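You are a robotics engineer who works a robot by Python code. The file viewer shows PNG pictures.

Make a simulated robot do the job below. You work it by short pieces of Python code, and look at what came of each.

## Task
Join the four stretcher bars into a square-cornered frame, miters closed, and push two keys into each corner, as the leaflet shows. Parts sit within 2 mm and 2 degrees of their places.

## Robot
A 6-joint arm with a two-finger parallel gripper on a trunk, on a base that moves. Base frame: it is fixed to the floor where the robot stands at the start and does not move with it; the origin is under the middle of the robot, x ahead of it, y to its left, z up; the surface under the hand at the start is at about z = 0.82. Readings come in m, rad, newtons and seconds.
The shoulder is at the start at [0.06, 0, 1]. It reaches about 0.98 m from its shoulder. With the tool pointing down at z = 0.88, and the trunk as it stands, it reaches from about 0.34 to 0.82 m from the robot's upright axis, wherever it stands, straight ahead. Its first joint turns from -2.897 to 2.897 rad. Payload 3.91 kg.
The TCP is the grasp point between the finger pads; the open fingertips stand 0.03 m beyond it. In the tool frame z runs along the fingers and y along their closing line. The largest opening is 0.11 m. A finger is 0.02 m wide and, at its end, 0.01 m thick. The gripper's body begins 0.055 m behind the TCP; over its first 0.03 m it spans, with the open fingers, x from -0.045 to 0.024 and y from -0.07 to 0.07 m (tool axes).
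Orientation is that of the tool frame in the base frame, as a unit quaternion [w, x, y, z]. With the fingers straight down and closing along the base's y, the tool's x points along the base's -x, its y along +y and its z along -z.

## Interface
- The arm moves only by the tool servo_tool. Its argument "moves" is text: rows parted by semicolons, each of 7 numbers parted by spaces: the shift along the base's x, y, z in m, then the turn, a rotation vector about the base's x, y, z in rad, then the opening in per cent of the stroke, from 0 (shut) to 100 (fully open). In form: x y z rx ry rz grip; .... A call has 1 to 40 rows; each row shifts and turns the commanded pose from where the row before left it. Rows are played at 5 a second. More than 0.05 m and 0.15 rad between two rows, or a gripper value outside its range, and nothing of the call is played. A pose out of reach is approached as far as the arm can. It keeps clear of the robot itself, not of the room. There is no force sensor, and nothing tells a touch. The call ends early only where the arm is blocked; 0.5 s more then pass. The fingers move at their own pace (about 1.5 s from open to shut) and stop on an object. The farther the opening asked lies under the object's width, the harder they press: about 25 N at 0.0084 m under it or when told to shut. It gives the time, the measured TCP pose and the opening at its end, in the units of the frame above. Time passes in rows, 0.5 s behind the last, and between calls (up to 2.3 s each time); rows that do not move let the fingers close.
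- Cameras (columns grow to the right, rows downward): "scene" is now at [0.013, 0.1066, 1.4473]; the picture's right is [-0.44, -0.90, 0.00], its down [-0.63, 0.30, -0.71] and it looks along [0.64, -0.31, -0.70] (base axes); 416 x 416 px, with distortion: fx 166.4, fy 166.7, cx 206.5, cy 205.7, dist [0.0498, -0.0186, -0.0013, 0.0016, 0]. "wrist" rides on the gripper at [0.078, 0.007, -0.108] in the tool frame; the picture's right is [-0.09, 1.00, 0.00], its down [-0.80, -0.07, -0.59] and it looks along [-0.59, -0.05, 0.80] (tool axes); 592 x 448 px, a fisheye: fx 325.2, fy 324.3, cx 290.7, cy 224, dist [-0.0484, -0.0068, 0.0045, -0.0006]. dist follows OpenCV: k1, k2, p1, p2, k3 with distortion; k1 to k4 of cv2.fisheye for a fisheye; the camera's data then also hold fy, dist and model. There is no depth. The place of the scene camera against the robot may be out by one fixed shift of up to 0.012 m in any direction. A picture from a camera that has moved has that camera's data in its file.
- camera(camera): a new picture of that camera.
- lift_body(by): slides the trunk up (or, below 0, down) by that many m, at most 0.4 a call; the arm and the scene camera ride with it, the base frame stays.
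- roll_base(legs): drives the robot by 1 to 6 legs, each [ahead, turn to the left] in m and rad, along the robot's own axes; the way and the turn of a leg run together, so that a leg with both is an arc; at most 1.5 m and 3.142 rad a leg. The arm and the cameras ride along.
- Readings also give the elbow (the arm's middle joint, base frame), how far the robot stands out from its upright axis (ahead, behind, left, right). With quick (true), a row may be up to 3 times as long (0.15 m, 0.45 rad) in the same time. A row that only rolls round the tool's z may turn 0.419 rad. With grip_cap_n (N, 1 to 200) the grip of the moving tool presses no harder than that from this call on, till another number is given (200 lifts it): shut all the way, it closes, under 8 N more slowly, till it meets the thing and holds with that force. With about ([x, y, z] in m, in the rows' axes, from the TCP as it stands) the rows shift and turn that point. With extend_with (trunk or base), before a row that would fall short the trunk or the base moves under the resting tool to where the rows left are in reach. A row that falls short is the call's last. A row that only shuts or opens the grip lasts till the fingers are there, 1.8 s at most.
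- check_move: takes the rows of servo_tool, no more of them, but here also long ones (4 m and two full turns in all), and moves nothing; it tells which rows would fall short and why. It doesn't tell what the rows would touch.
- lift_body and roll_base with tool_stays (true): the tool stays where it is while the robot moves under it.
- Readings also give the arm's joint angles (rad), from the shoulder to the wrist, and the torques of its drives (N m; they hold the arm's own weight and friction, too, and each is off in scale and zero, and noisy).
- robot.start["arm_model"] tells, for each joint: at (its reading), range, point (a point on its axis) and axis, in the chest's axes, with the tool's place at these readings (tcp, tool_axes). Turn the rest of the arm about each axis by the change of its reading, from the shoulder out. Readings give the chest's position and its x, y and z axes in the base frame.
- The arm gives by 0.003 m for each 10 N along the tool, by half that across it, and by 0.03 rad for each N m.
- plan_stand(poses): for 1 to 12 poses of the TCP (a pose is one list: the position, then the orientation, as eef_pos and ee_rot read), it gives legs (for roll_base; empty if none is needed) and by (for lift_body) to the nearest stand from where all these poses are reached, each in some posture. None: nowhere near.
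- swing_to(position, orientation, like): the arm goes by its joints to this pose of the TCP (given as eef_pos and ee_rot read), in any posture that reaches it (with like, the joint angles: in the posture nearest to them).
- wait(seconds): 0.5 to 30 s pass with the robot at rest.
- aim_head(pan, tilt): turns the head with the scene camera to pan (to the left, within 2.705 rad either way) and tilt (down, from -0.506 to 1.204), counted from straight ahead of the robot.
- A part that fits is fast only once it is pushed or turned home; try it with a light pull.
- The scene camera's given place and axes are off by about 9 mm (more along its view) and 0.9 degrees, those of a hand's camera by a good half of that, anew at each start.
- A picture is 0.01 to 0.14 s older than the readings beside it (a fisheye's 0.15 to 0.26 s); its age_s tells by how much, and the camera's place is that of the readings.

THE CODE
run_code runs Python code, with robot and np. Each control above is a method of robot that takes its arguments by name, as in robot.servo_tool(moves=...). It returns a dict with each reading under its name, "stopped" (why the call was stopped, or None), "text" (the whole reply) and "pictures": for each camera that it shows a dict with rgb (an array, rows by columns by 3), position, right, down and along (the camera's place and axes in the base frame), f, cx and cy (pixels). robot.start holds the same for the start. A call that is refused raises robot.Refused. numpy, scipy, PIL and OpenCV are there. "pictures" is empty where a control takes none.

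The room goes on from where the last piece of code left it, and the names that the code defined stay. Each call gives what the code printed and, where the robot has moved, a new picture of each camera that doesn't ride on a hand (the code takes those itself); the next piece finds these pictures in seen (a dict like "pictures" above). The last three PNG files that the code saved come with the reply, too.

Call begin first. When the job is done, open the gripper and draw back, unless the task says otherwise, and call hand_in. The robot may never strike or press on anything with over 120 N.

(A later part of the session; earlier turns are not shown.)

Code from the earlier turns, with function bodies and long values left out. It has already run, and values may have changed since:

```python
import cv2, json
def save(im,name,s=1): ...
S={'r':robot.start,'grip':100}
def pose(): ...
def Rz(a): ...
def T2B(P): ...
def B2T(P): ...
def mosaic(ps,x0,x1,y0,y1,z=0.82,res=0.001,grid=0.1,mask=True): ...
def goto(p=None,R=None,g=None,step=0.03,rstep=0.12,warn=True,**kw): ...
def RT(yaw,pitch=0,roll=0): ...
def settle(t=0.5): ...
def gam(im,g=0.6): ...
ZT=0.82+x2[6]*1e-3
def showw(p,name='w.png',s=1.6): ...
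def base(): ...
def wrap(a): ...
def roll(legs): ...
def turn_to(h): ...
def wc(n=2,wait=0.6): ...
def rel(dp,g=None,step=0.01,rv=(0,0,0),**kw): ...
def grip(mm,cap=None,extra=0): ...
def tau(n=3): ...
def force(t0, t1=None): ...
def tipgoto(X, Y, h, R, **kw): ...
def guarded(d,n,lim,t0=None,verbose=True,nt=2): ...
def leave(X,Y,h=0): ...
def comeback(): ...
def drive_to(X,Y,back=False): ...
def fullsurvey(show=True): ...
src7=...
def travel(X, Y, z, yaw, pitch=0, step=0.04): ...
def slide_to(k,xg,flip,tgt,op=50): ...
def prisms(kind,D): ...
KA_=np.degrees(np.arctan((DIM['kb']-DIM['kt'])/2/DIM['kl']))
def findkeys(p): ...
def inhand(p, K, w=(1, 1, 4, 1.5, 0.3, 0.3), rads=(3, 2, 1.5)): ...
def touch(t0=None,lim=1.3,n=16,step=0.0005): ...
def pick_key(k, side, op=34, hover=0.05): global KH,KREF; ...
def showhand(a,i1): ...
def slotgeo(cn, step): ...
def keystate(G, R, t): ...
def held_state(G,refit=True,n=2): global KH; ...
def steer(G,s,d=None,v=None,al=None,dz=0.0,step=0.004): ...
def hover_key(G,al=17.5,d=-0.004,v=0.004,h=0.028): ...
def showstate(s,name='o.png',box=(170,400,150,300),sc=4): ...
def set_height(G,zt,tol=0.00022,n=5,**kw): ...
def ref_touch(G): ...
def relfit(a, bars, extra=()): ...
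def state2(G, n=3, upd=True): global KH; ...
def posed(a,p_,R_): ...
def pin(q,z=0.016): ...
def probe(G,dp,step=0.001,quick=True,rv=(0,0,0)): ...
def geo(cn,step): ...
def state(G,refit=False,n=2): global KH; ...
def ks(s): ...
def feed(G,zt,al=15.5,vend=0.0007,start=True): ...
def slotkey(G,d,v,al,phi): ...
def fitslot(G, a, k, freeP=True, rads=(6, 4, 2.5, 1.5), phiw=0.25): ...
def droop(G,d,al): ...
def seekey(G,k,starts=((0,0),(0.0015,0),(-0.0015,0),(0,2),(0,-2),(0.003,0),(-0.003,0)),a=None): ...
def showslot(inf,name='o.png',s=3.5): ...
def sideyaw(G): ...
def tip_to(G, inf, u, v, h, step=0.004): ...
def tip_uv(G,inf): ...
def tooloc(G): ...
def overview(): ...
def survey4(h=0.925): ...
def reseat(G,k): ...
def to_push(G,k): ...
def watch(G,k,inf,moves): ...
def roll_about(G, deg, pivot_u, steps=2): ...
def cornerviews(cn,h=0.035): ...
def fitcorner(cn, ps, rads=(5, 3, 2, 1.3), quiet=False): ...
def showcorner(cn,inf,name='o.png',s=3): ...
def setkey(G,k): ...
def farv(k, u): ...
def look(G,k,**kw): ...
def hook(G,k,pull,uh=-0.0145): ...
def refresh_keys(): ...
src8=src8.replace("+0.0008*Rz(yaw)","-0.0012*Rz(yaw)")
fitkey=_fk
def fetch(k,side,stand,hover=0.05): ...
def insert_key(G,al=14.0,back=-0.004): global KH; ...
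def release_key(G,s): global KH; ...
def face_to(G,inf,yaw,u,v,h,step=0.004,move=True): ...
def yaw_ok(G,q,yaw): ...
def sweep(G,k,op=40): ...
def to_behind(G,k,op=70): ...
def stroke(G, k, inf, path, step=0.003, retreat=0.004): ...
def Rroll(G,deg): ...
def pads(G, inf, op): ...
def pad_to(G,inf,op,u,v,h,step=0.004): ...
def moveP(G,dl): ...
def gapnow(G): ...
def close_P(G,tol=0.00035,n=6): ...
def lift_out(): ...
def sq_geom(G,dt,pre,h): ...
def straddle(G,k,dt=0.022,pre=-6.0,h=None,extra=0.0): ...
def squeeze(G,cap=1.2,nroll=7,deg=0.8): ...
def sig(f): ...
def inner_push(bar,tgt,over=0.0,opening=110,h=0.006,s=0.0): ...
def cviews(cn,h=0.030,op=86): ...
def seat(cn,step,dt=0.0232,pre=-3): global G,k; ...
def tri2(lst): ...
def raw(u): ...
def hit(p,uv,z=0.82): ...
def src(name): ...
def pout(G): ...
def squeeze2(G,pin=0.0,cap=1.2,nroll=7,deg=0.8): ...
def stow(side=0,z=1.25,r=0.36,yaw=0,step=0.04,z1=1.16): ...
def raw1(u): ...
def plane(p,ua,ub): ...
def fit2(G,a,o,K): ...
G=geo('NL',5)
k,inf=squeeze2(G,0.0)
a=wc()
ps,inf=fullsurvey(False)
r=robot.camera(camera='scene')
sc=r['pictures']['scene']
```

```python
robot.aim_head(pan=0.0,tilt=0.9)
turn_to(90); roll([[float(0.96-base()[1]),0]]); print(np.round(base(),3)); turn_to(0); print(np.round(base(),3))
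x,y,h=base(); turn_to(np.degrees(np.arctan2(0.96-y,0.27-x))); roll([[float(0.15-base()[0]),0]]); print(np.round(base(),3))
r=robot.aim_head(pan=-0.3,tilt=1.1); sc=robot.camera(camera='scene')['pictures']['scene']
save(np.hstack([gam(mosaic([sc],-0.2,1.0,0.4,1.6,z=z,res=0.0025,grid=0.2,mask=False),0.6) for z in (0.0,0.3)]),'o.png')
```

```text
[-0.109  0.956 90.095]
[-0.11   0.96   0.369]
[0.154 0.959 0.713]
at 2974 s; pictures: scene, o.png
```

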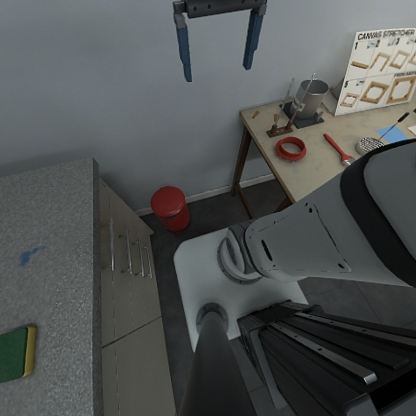

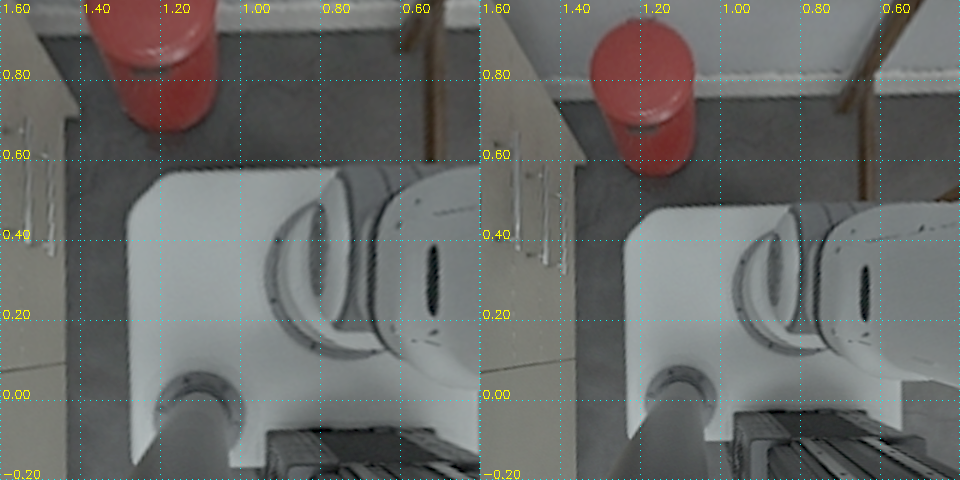

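```python
robot.aim_head(pan=-0.55,tilt=0.85)
roll([[0.105,0]]); print(np.round(base(),3))
S['r']=robot.lift_body(by=0.15); print(S['r']['chest position'],B2T(pose()[0]))
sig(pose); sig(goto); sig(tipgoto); print(src7); print(src8)
```

```text
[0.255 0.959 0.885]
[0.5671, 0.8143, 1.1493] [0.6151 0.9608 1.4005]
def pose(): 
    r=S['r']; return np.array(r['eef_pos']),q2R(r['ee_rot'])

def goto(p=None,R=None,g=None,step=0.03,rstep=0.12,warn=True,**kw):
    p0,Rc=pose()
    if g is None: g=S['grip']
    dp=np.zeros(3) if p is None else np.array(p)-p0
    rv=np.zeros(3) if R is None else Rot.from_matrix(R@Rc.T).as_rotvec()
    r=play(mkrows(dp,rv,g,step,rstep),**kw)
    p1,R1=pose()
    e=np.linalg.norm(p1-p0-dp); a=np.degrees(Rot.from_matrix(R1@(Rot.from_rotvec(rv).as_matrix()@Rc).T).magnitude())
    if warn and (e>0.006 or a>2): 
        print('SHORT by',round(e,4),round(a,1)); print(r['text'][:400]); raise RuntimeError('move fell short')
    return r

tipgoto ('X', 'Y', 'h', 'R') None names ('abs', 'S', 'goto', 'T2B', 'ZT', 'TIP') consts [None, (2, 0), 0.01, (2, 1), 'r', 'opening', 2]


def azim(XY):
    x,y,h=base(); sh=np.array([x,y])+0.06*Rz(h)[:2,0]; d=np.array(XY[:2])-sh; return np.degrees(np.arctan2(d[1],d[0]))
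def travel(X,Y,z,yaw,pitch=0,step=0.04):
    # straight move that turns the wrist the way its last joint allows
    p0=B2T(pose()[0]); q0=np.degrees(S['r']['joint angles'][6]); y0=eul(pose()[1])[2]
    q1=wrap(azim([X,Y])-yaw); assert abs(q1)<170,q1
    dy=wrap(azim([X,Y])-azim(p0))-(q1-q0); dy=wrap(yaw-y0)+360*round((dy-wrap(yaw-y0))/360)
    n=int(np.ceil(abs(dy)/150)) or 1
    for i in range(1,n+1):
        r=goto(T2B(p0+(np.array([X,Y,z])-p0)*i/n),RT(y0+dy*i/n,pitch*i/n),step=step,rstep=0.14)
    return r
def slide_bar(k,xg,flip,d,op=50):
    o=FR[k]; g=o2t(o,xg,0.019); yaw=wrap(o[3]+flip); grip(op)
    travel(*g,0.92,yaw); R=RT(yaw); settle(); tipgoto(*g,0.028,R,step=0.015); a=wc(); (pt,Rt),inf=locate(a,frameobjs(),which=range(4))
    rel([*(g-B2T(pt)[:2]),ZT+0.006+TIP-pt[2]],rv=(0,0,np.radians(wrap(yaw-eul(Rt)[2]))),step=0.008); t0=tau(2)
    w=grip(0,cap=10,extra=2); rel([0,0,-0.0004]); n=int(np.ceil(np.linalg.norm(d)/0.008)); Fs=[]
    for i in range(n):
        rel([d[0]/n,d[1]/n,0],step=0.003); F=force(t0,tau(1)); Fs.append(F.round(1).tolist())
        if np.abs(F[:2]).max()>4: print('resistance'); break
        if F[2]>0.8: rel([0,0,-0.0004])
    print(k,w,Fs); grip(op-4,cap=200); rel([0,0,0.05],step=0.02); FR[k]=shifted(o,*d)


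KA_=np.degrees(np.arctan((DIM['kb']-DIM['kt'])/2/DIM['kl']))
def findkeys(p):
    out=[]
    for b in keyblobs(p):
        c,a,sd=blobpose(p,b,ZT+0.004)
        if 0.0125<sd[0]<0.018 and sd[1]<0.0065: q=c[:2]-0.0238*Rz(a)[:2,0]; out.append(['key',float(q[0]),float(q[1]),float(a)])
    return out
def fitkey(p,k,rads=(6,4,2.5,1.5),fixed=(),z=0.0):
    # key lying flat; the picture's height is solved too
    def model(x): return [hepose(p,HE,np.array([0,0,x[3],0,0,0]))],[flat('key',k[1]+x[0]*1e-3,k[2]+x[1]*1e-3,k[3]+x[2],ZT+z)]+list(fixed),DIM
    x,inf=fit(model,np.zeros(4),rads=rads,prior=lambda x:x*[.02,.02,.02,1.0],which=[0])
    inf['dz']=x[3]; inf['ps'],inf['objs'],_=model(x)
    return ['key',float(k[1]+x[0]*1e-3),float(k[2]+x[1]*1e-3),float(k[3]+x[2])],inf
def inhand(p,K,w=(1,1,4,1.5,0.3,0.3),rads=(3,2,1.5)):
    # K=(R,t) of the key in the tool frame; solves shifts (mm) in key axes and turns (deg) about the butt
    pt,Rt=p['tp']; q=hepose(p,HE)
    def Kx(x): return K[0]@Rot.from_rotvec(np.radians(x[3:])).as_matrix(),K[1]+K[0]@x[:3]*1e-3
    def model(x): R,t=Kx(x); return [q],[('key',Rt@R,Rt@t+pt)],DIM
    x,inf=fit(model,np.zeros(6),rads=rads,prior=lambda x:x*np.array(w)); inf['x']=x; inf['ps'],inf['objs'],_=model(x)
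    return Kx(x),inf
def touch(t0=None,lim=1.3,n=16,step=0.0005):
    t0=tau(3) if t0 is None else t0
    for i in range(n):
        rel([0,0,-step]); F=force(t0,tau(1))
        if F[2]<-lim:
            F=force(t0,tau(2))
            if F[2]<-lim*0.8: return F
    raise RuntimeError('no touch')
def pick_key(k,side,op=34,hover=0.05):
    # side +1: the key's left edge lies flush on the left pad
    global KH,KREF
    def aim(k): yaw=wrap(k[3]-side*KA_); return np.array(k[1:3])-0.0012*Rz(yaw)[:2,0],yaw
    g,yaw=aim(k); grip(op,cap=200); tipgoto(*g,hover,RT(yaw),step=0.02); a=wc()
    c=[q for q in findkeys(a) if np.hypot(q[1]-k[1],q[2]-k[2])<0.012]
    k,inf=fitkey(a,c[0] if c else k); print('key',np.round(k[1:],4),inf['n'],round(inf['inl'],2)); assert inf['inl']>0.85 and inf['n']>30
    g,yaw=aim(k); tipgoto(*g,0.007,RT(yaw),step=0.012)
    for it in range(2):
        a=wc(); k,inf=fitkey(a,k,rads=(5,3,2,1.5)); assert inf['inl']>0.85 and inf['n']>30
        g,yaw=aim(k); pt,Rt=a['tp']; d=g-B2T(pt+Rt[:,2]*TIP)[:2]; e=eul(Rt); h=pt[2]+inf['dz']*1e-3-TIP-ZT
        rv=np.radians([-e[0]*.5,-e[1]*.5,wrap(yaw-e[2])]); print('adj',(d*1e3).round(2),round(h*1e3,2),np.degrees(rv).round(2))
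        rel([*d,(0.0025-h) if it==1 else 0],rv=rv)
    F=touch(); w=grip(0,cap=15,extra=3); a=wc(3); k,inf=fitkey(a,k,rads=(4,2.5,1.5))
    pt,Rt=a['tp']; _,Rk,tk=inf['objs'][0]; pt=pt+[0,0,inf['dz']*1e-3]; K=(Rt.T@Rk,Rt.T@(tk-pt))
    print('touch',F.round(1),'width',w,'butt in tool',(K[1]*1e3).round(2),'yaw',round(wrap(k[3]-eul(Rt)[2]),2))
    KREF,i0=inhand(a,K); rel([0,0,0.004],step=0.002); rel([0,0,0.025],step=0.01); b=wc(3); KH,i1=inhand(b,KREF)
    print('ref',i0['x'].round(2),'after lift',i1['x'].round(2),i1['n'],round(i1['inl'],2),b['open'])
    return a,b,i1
at 2979 s; pictures: scene
```

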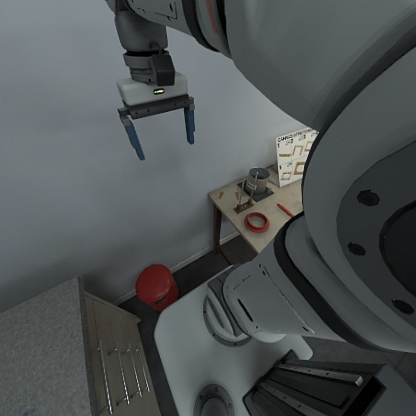

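```python
travel(0.78,0.72,1.25,-90); travel(0.80,0.66,1.14,-90); settle(); c0=wc(3); print(findkeys(c0))
travel(0.825,0.66,1.14,-90); settle(); goto(T2B([0.825,0.66,0.99]),RT(-90),step=0.02); c1=wc(3); print(findkeys(c1)); showw(c0,'w0.png'); showw(c1,'w1.png')
print(S['r']['joint angles'],B2T(S['r']['elbow']))
```

```text
[['key', 0.880219551380232, 0.5936059483269762, 129.41422879212934], ['key', 0.8287747341506733, 0.5174034366133682, 150.81871484808286]]
[['key', 0.8800992713694866, 0.5935263916240443, 129.11156725748245], ['key', 0.8283022054118274, 0.5168624034390771, 151.2508624000274]]
[0.546, 0.731, 0.0, 1.597, 0.002, 0.817, 1.04] [0.5732 0.8077 1.4222]
at 2988 s; pictures: scene, w0.png, w1.png
```

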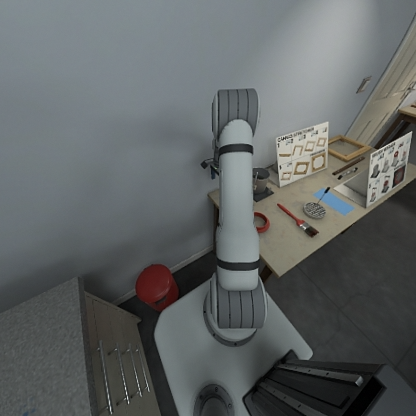

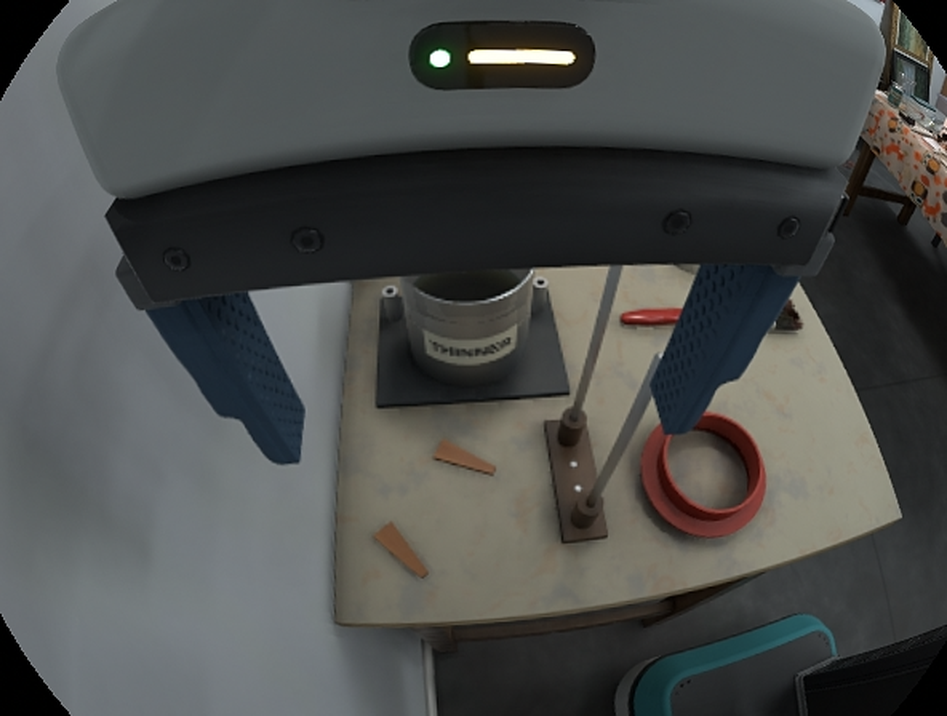

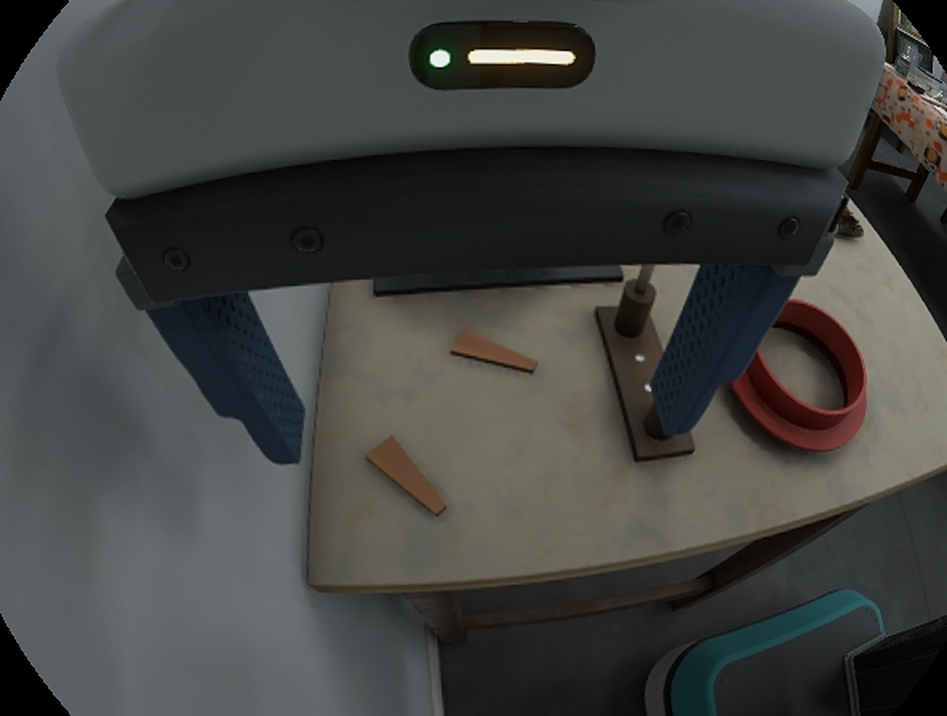

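```python
print('edge',B2T(hit(c1,np.array([raw(u) for u in ((329,295),(318,380),(309,560))]),ZT)).round(4))
print('edge c0',B2T(hit(c0,np.array([raw(u) for u in ((351,290),(340,420),(335,610))]),ZT)).round(4))
print('posts',B2T(hit(c0,np.array([raw(u) for u in ((573,415),(588,505))]),0.862)).round(4),B2T(hit(c1,raw((638,290)),0.862)).round(4))
print('can rim',B2T(hit(c0,np.array([raw(u) for u in ((402,279),(430,297),(467,303),(505,295),(531,273))]),0.955)).round(4))
K6,i6=fitkey(c1,findkeys(c1)[1]); K7,i7=fitkey(c1,findkeys(c1)[0]); print(K6,i6['n'],i6['inl'],K7,i7['n'],i7['inl'])
save(gam(mosaic([c0],0.66,0.96,0.42,0.72,z=ZT,res=0.0004,grid=0.02,mask=True),0.8),'o.png')
```

```text
edge [[0.9227 0.4611 0.8192]
 [0.923  0.5395 0.8192]
 [0.9215 0.6629 0.8192]]
edge c0 [[0.9253 0.3028 0.8192]
 [0.9233 0.4795 0.8192]
 [0.922  0.6664 0.8192]]
posts [[0.7086 0.5148 0.862 ]
 [0.7102 0.5993 0.862 ]] [[0.7084 0.5157 0.862 ]]
can rim [[0.8464 0.4317 0.955 ]
 [0.8239 0.4541 0.955 ]
 [0.7956 0.4628 0.955 ]
 [0.7657 0.4565 0.955 ]
 [0.7417 0.4331 0.955 ]]
['key', 0.8280657922875017, 0.5163227456903617, 151.44018352057836] 50 1.0 ['key', 0.8798733005499171, 0.5927918329895651, 129.0529431563476] 23 1.0
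at 2988 s; pictures: o.png
```

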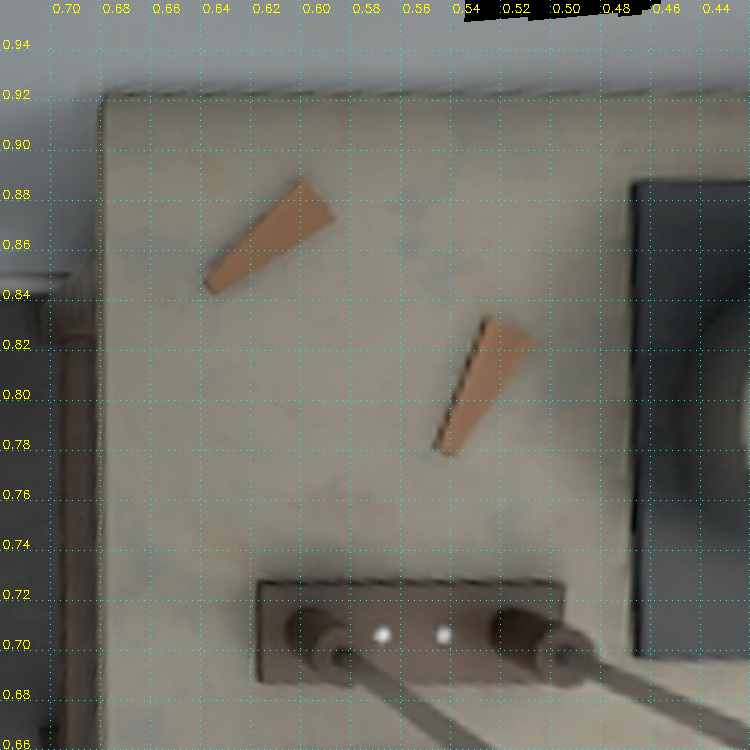

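```python
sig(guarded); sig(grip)
grip(48,cap=200); R=RT(-90); tipgoto(0.84,0.62,0.03,R,step=0.02); settle(); t0=tau(3)
for X in (0.846,0.851,0.856,0.860):
    tipgoto(X,0.6175,0.02,R,step=0.004); F=force(t0,tau(2)); print(X,F.round(1)); assert np.linalg.norm(F[:2])<4
a=wc(3); showw(a); K7b,i7=fitkey(a,K7); print(K7b,i7['n'],i7['inl'],i7['dz'],B2T(pose()[0]))
```

```text
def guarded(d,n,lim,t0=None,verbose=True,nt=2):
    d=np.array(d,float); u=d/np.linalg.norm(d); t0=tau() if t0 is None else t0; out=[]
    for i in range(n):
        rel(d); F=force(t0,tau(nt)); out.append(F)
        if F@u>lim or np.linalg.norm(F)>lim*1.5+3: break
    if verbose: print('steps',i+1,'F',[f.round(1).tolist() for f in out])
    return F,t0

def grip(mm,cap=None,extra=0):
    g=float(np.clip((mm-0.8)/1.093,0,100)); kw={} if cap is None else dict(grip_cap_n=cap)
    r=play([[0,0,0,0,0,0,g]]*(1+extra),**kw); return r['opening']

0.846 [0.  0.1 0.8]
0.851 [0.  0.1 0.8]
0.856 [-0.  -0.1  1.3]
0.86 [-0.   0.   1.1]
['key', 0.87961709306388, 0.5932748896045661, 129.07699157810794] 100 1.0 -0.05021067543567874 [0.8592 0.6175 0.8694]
at 3001 s; pictures: scene, w.png
```

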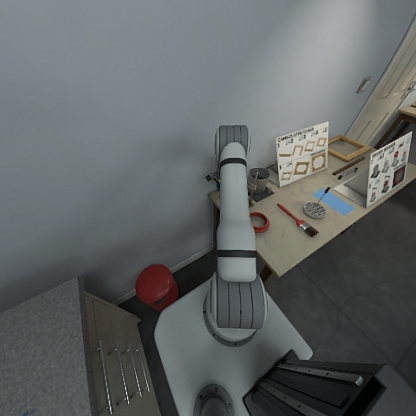

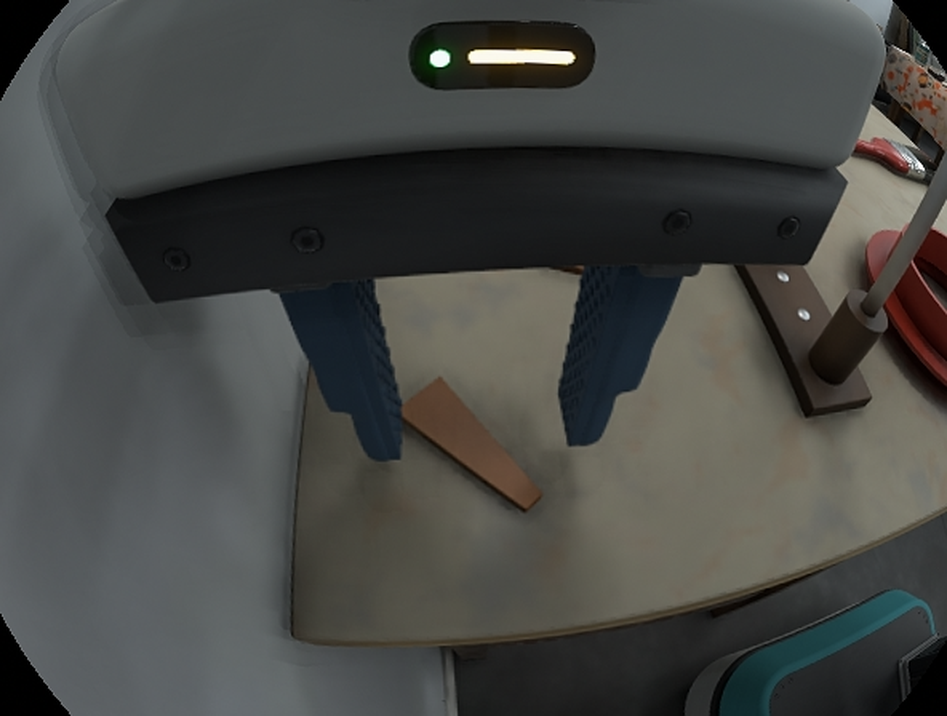

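```python
tipgoto(0.860,0.6175,0.003,R,step=0.006); F=touch(); print(F.round(1),B2T(pose()[0])); rel([0,0,0.0007])
w=grip(0,cap=3,extra=8); print(w); w=grip(0,cap=10,extra=3); print(w); a=wc(3); showw(a); print(findkeys(a))
```

```text
[ 0.2  0.2 -2.2] [0.8599 0.6163 0.8509]
0.0156
0.0154
[]
at 3017 s; pictures: scene, w.png
```

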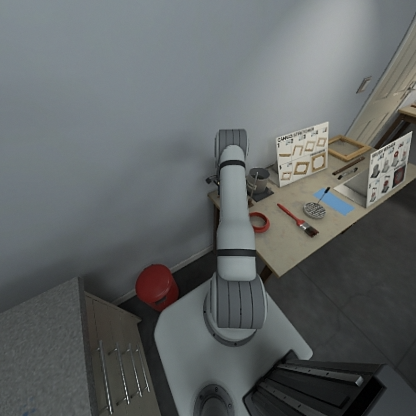

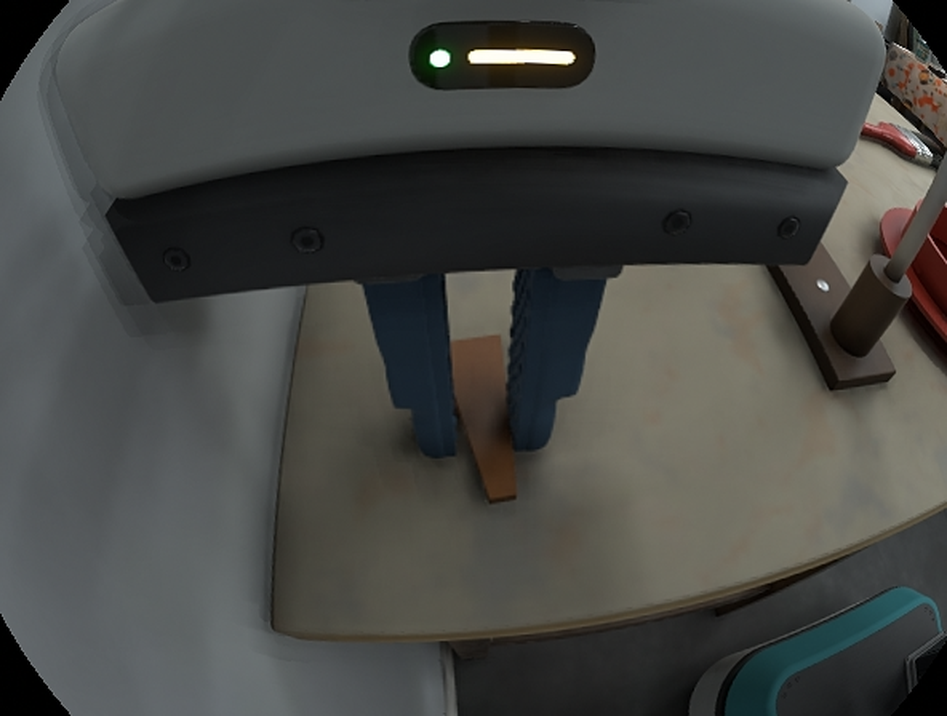

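```python
rel([0,0,0.004],step=0.002); rel([-0.02,0,0.02],step=0.008); print(S['r']['opening']); assert S['r']['opening']>0.012
goto(T2B([0.835,0.62,1.13]),RT(-90),step=0.03); travel(0.41,0.57,1.13,-90,step=0.03); tipgoto(0.40,0.56,0.02,RT(-90),step=0.03); settle()
tipgoto(0.40,0.56,0.004,RT(-90),step=0.006); F=touch(); print(F.round(1),S['r']['opening']); grip(30,cap=200); rel([0,0,0.06],step=0.02); grip(70); a=wc(); showw(a); print(findkeys(a))
```

```text
0.0154
[-0.4 -0.2 -1.6] 0.0153
[['key', 0.40202284337551053, 0.528279979321408, 95.48173898059105]]
at 3040 s; pictures: scene, w.png
```

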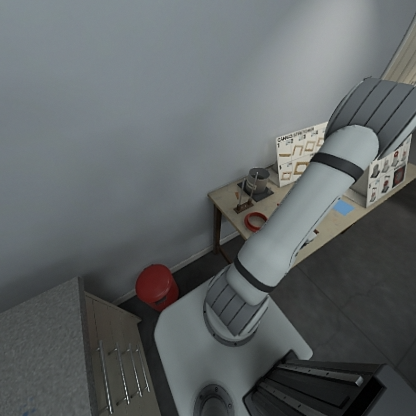

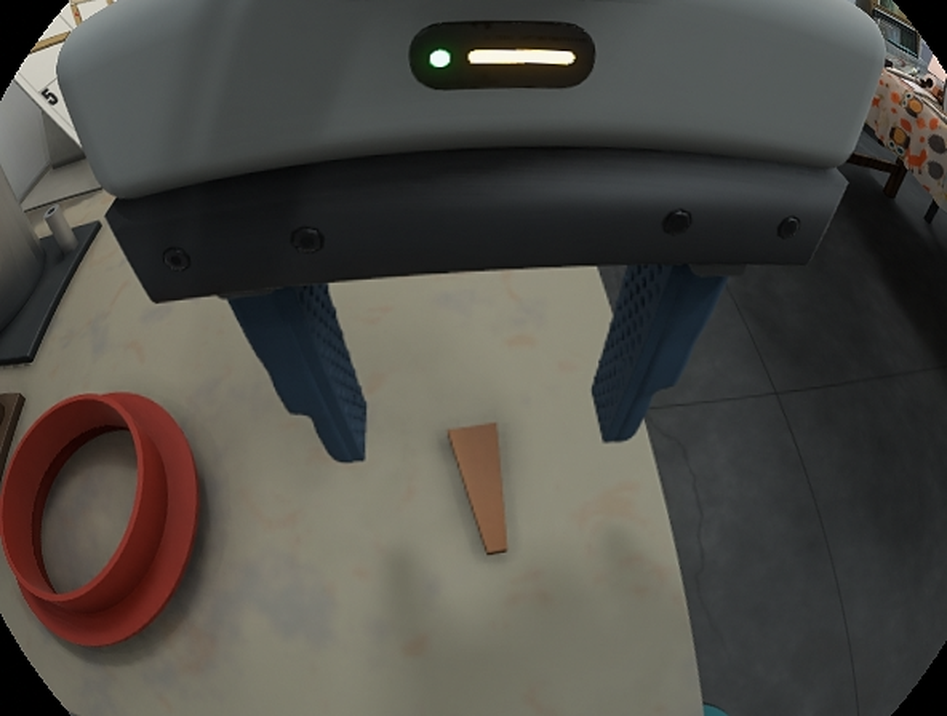

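```python
K7n=findkeys(a)[0]
goto(T2B([0.40,0.56,1.13]),step=0.04); travel(0.815,0.60,1.13,-106); settle(); R=RT(-106); goto(T2B([0.815,0.585,0.96]),R,step=0.02); tipgoto(0.814,0.57,0.03,R,step=0.015)
a=wc(3); K6,i6=fitkey(a,K6); print(K6,i6['n'],i6['inl'],i6['dz'],S['r']['joint angles']); showw(a)
sc=robot.camera(camera='scene')['pictures']['scene']; save(cv2.resize(gam(sc['rgb'][110:240,180:310],0.7),None,fx=6,fy=6,interpolation=cv2.INTER_CUBIC),'o.png')
```

```text
['key', 0.828714868777557, 0.5171815396047715, 151.48994368803443] 95 0.9789473684210527 -0.15834482379596326 [0.677, 0.995, 0.0, 1.415, 0.002, 0.73, 1.187]
at 3049 s; pictures: scene, w.png, o.png
```

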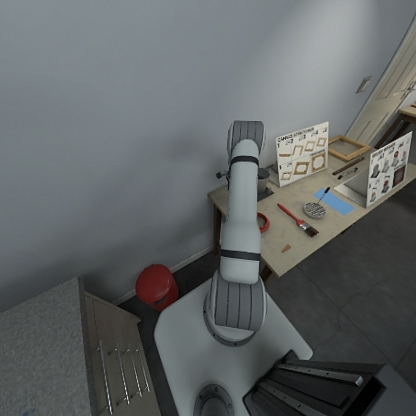

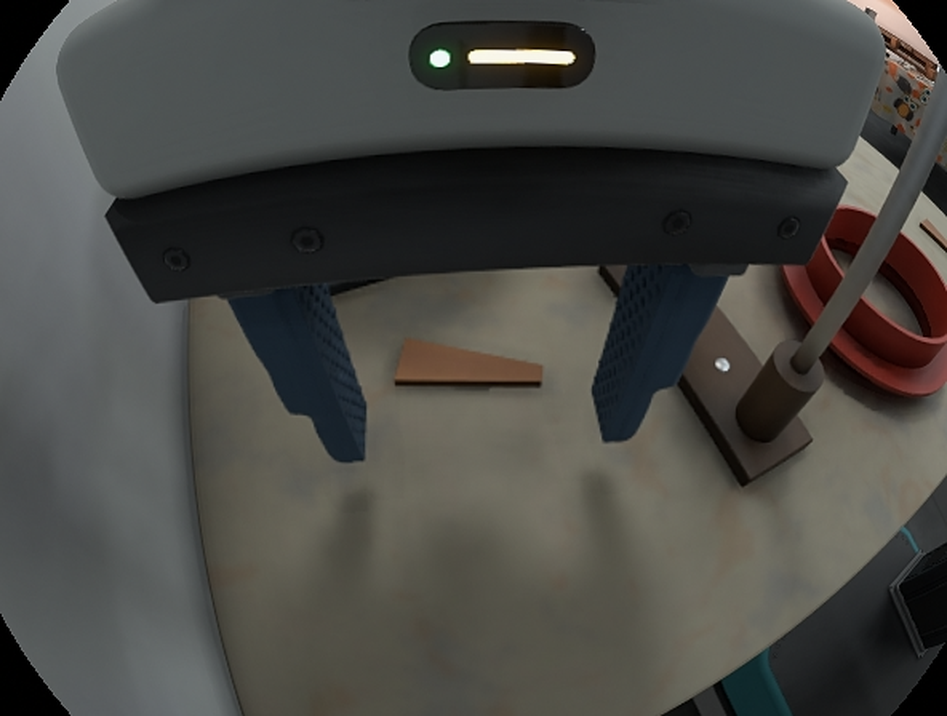

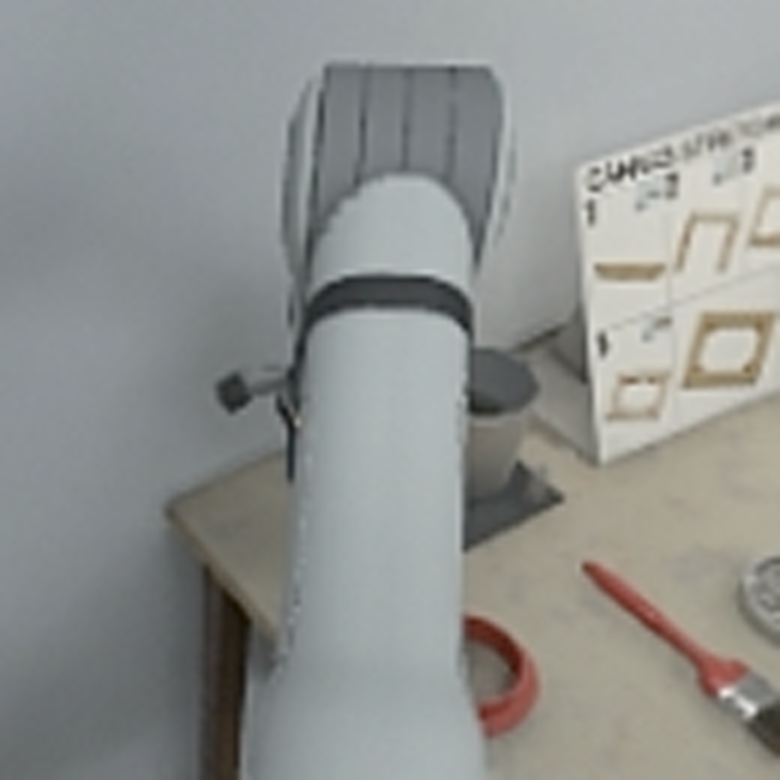

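```python
cen=np.array(K6[1:3])+0.028*Rz(K6[3])[:2,0]; g=cen-0.004*Rz(-106)[:2,0]; print(g)
tipgoto(0.812,0.562,0.014,R,step=0.01); t0=tau(3); p0=np.array([0.812,0.562])
for f in (0.3,0.55,0.75,0.9,1.0):
    tipgoto(*(p0+(g-p0)*f),0.012,R,step=0.004); F=force(t0,tau(2)); print(f,F.round(1)); assert np.linalg.norm(F[:2])<2.5
a=wc(3); k_,i6=fitkey(a,K6); cen=np.array(k_[1:3])+0.028*Rz(k_[3])[:2,0]; g=cen-0.004*Rz(-106)[:2,0]; print(g,B2T(pose()[0]))
tipgoto(*g,0.003,R,step=0.005); F=touch(); rel([0,0,0.0005]); w=grip(0,cap=3,extra=6); print(w); w=grip(0,cap=8,extra=3); print(w); a=wc(3); showw(a)
```

```text
[0.8052 0.5344]
0.3 [-0.1  0.   0.2]
0.55 [-0.1 -0.1  0.2]
0.75 [-0.1 -0.   0.8]
0.9 [-0.2 -0.1  0.5]
1.0 [ 0.  -0.1  0.2]
[0.805  0.5338] [0.8058 0.5342 0.862 ]
0.0572
0.0569
at 3073 s; pictures: scene, w.png
```

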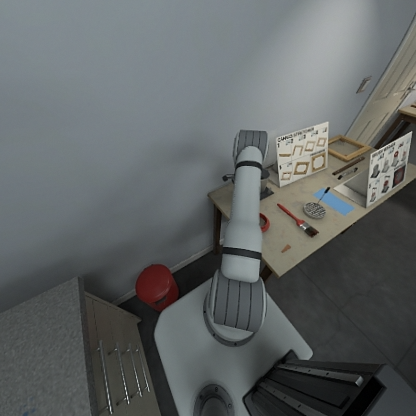

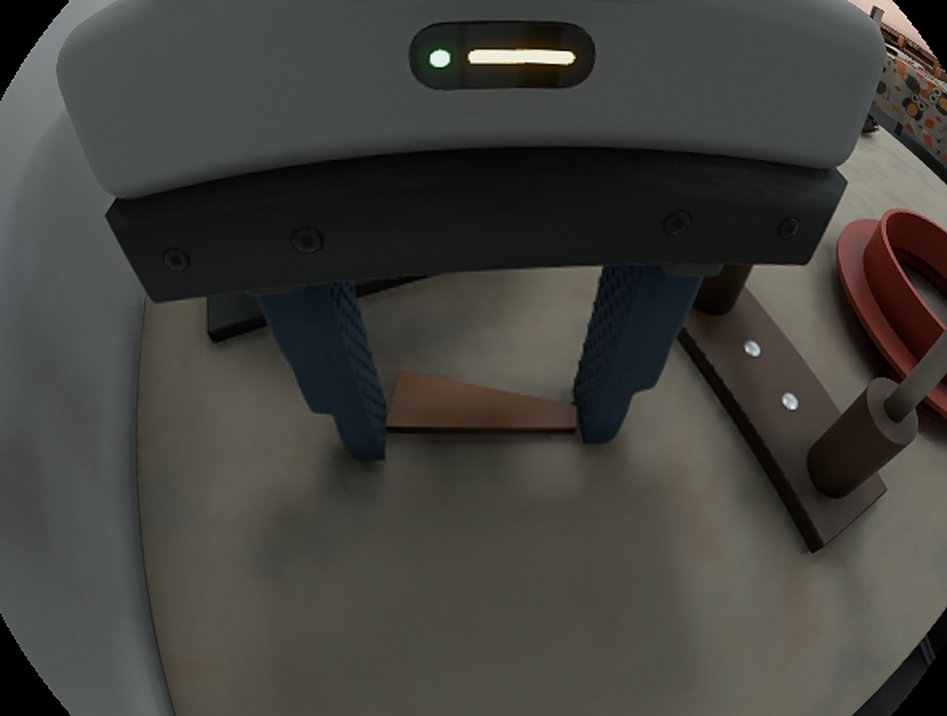

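```python
rel([0,0,0.004],step=0.002); rel([0.003,0.012,0.015],step=0.005); print(S['r']['opening']); assert S['r']['opening']>0.05
goto(T2B([0.815,0.585,0.90]),R,step=0.012); goto(T2B([0.815,0.59,1.13]),R,step=0.03); assert S['r']['opening']>0.05
travel(0.60,0.58,1.13,-130,step=0.03); travel(0.465,0.56,1.10,-170,step=0.03); tipgoto(0.465,0.56,0.02,RT(-170),step=0.03); settle(); a=wc(); showw(a,'w0.png')
tipgoto(0.465,0.56,0.004,RT(-170),step=0.006); F=touch(); print(F.round(1),S['r']['opening']); grip(70,cap=200); rel([0,0,0.06],step=0.02); grip(90); a=wc(); showw(a); print(findkeys(a))
```

```text
0.0569
[-0.3 -0.3 -3. ] 0.0569
[['key', 0.4597461319954034, 0.530410324408665, 87.93645179393174], ['key', 0.4013127046820298, 0.5280367348947321, 95.74324869048398]]
at 3097 s; pictures: scene, w0.png, w.png
```

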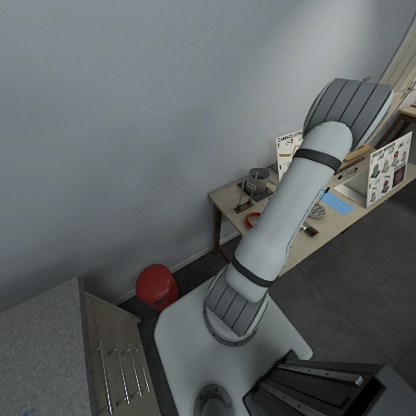

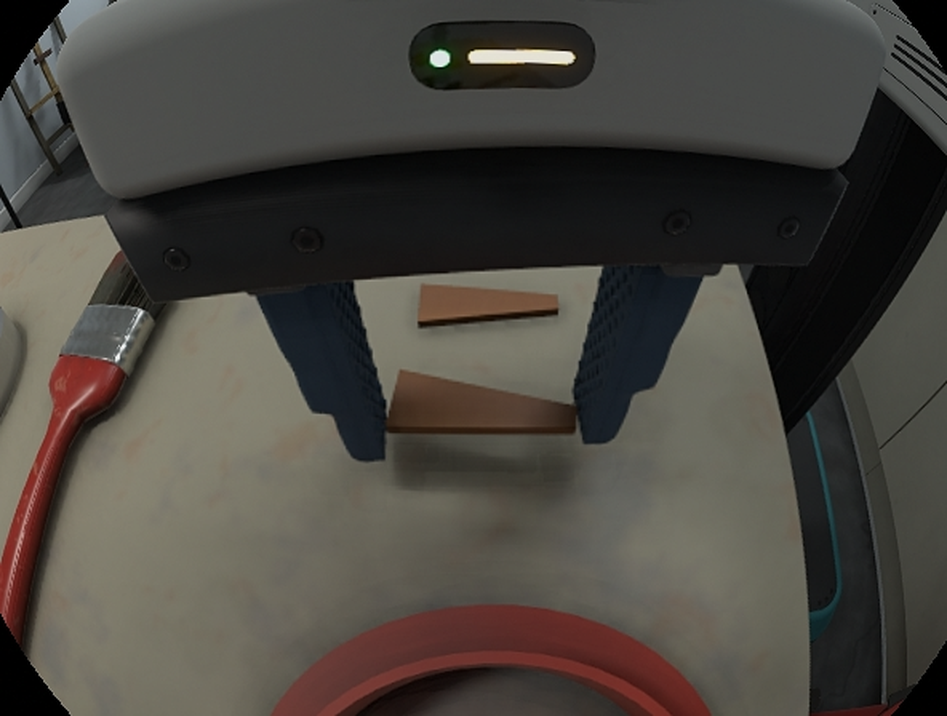

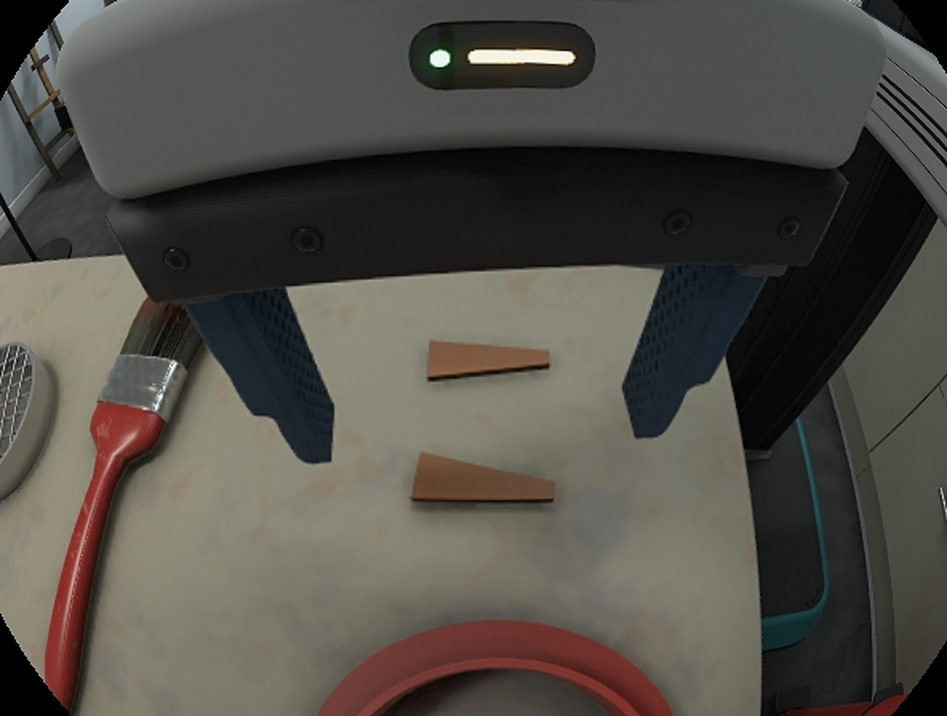

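```python
K6n,K7n=sorted(findkeys(a),key=lambda q:-q[1])
goto(T2B([0.465,0.56,1.16]),step=0.04); travel(0.50,0.70,1.25,-90); travel(0.615,0.96,1.40,0)
S['r']=robot.lift_body(by=-0.15); print(S['r']['chest position'],B2T(pose()[0])); robot.aim_head(pan=0.0,tilt=0.9)
roll([[float(-0.1-base()[0]),0]]); print(np.round(base(),3)); drive_to(-0.1,0.45,back=True); turn_to(0); print(np.round(base(),3))
kk=K6n; side=1
grip(110,cap=200); yaw=wrap(kk[3]-side*KA_); travel(kk[1],kk[2],1.10,yaw); travel(kk[1],kk[2],0.99,yaw); a=wc()
c=[q for q in findkeys(a) if np.hypot(q[1]-kk[1],q[2]-kk[2])<0.015]; assert c,findkeys(a)
a,b,i1=pick_key(c[0],side,hover=0.05); showhand(a,i1)
```

```text
[0.5676, 0.8153, 0.9997] [0.6145 0.9601 1.2493]
[-0.106  0.956  0.599]
[-0.103  0.448 -0.318]
key [ 0.4604  0.5327 87.5959] 73 1.0
adj [-0.58 -0.39] 5.84 [-0.   -0.15  0.02]
adj [-0.67 -0.41] 5.83 [-0.   -0.15  0.04]
touch [ 0.5  0.1 -3.1] width 0.0198 butt in tool [-2.34  0.04 30.83] yaw 5.32
ref [ 0.02  0.02  0.   -0.   -0.68  0.13] after lift [ 0.01 -0.04  0.   -0.   -0.15  0.08] 48 1.0 0.0198
at 3148 s; pictures: scene, o.png
```

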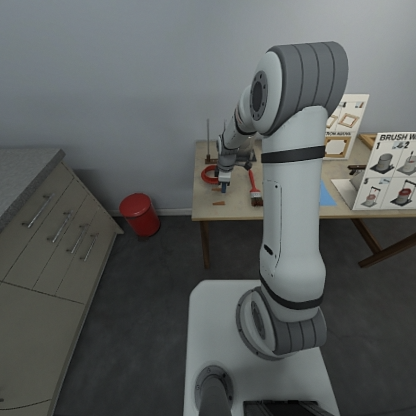

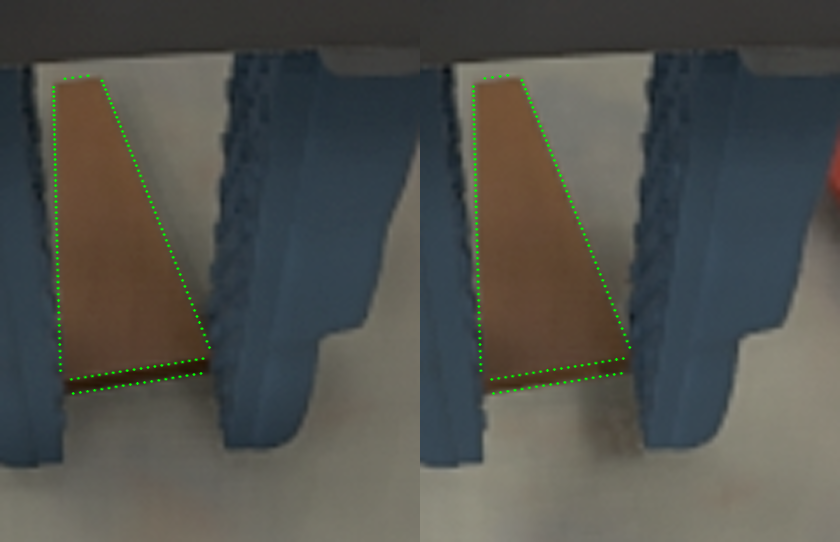

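```python
comeback(); refresh_keys(); G=geo('FR',5); print(G)
s,ok=insert_key(G,al=18,back=-0.024); print(ok); showstate(s)
```

```text
at [ 0.515 -1.042 78.177]
{'c': array([ 0.8694, -0.5959]), 'u': array([-0.0018, -1.    ]), 'v': array([-1.    ,  0.0018]), 'P': 'D', 'Q': 'B', 'up': True, 'side': 1, 'zb': 0.01038, 'ang': np.float64(-90.10371668787792), 'mouth': np.float64(0.014317732214019448), 'cn': 'FR', 'step': 5}
hover dfar -25.0 v 5.5 al 17.7 z 29.86/28.71 Pyaw 0.56 [ 0.05  0.09  0.    0.   -0.35 -0.14] inl 1.00
touch [ 0.4  0.6 -3.3] dfar -24.1 v 6.1 al 18.2 z 0.61/-0.41 Pyaw 0.65 [-0.04 -0.06 -0.    0.    0.05  0.16]
start dfar -1.1 v 3.9 al 17.7 z 11.06/9.95 Pyaw 0.46 dend 10.0
(1.2 v2.2 z10.55 P0.05) (3.3 v1.5 z10.80 P-0.11) (5.1 v1.3 z10.37 P-0.17) (7.6 v0.7 z10.63 P-0.17) (9.0 v0.1 z10.15 P-0.19) (8.7 v1.1 z10.93 P-0.21) (8.7 v1.1 z10.92 P-0.21) (9.1 v0.7 z10.43 P-0.22)
end dfar 9.1 v 0.7 al 17.7 z 10.43/9.31 Pyaw 0.24 inl 0.99
True
at 3220 s; pictures: scene, o.png
```

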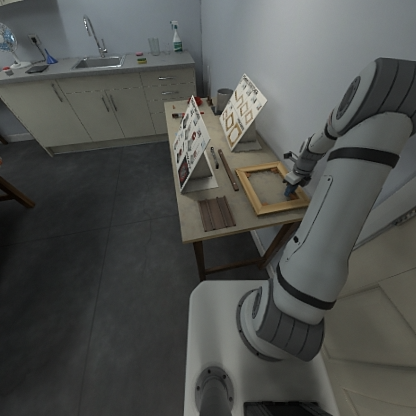

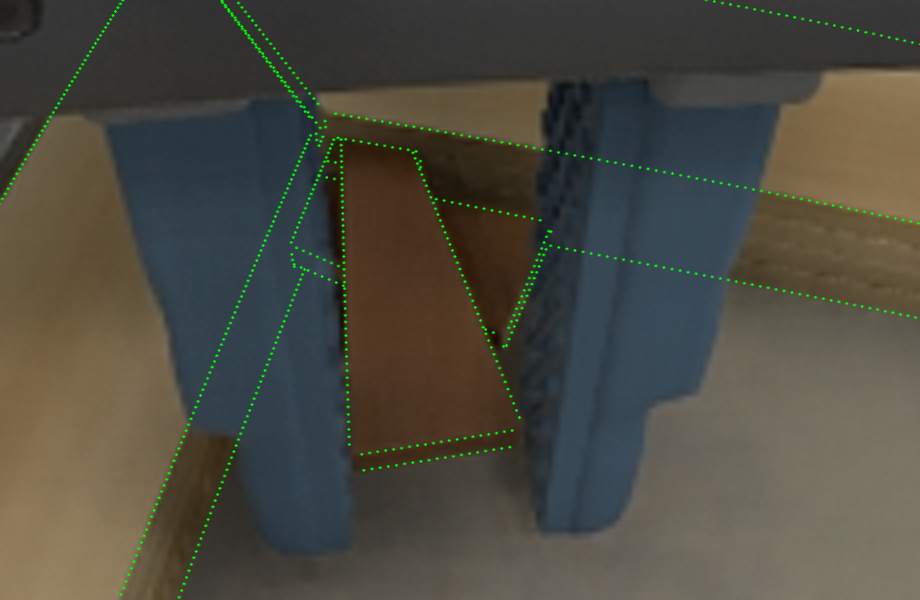

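```python
k,inf=release_key(G,s); showslot(inf,'w0.png'); k,inf=sweep(G,k); showslot(inf); a=wc(); showw(a); print(pout(G), gapnow(G)[0])
```

```text
before release dfar 9.5 v 0.8 al 17.7 z 9.49/8.39 Pyaw 0.28
open 20.5 0.0242
key d 6.7 v 0.8 al 17.7 droop 5.8 butt near u -46.9 v 17.9 far v 37.1 | n 66 inl 0.98 all 0.99 P [0.01 0.06] 0.34
key d 6.4 v 0.7 al 16.4 droop 5.2 butt near u -47.6 v 16.6 far v 36.0 | n 20 inl 1.00 all 1.00 P [-0.07 -0.04] 0.22
swept [-69.8  32.    3.7]
key d 9.4 v 4.2 al -4.7 droop 4.0 butt near u -46.8 v -0.5 far v 20.5 | n 74 inl 1.00 all 0.97 P [ 0.94 -0.12] 0.15
0.0015127097003819617 0.0011101975149715674
at 3244 s; pictures: scene, w0.png, o.png, w.png
```

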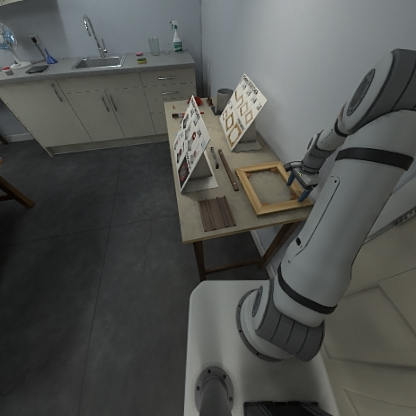

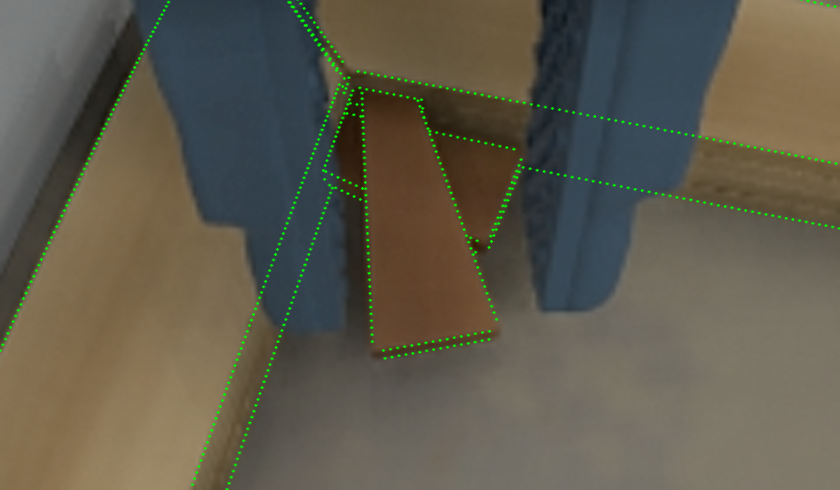

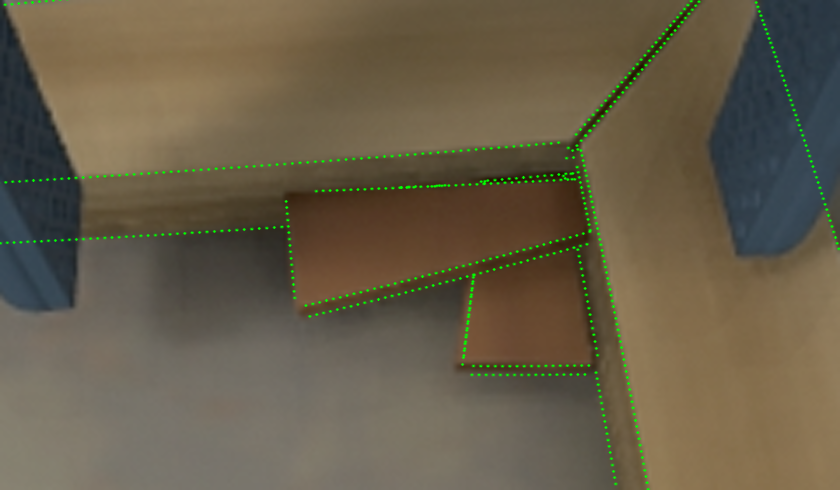

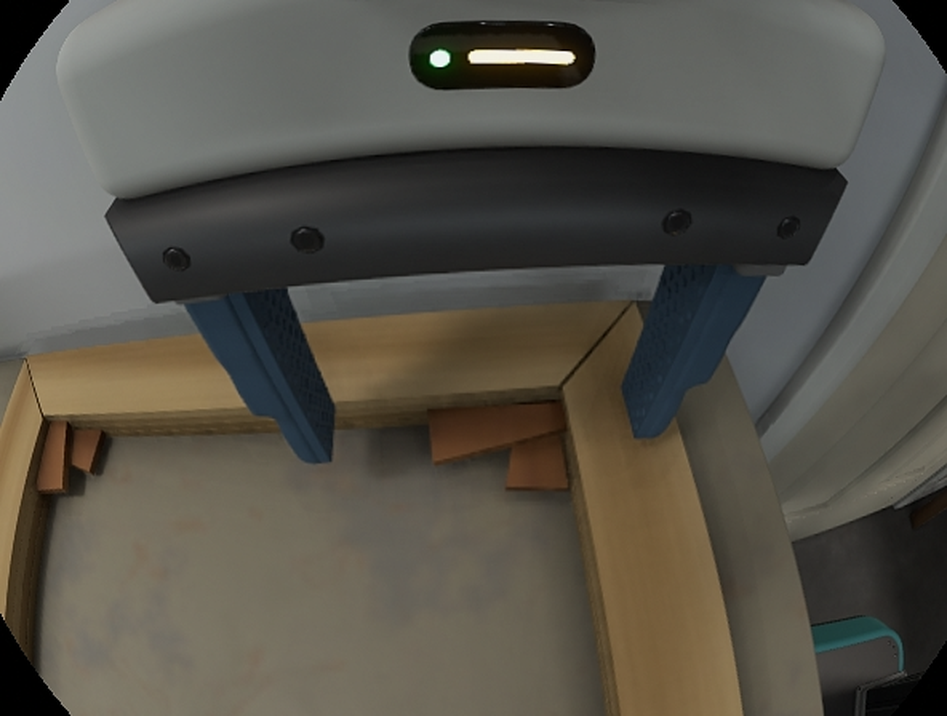

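```python
k,inf=straddle(G,k,dt=0.0225,pre=-4,extra=-0.0008); k,inf=squeeze2(G,0.0008); print(pout(G), gapnow(G)[0]); showslot(inf); a=wc(); showw(a)
```

```text
key d 9.3 v 4.2 al -4.4 droop 2.9 butt near u -47.0 v -0.1 far v 20.9 | n 80 inl 0.99 all 0.99 P [-0.42  0.18] 0.33
key d 11.9 v 4.0 al -6.2 droop 6.7 butt near u -43.9 v -2.0 far v 19.0 | n 79 inl 0.96 all 0.96 P [ 0.01 -0.  ] 0.33
pads [array([-50.4,  11.5,   2.5]), array([54.7, 11.2,  9.7])] uc 2.0/2.0 wt 72.3
openings [0.0731] target 0.0723
key d 24.0 v 1.1 al -1.2 droop 2.4 butt near u -32.5 v -0.1 far v 20.9 | n 66 inl 1.00 all 1.00 P [-0.31  0.02] 0.59
P moved [0.   0.15 0.26]
0.0012196809757871394 0.0003374032801374146
at 3261 s; pictures: scene, o.png, w.png
```

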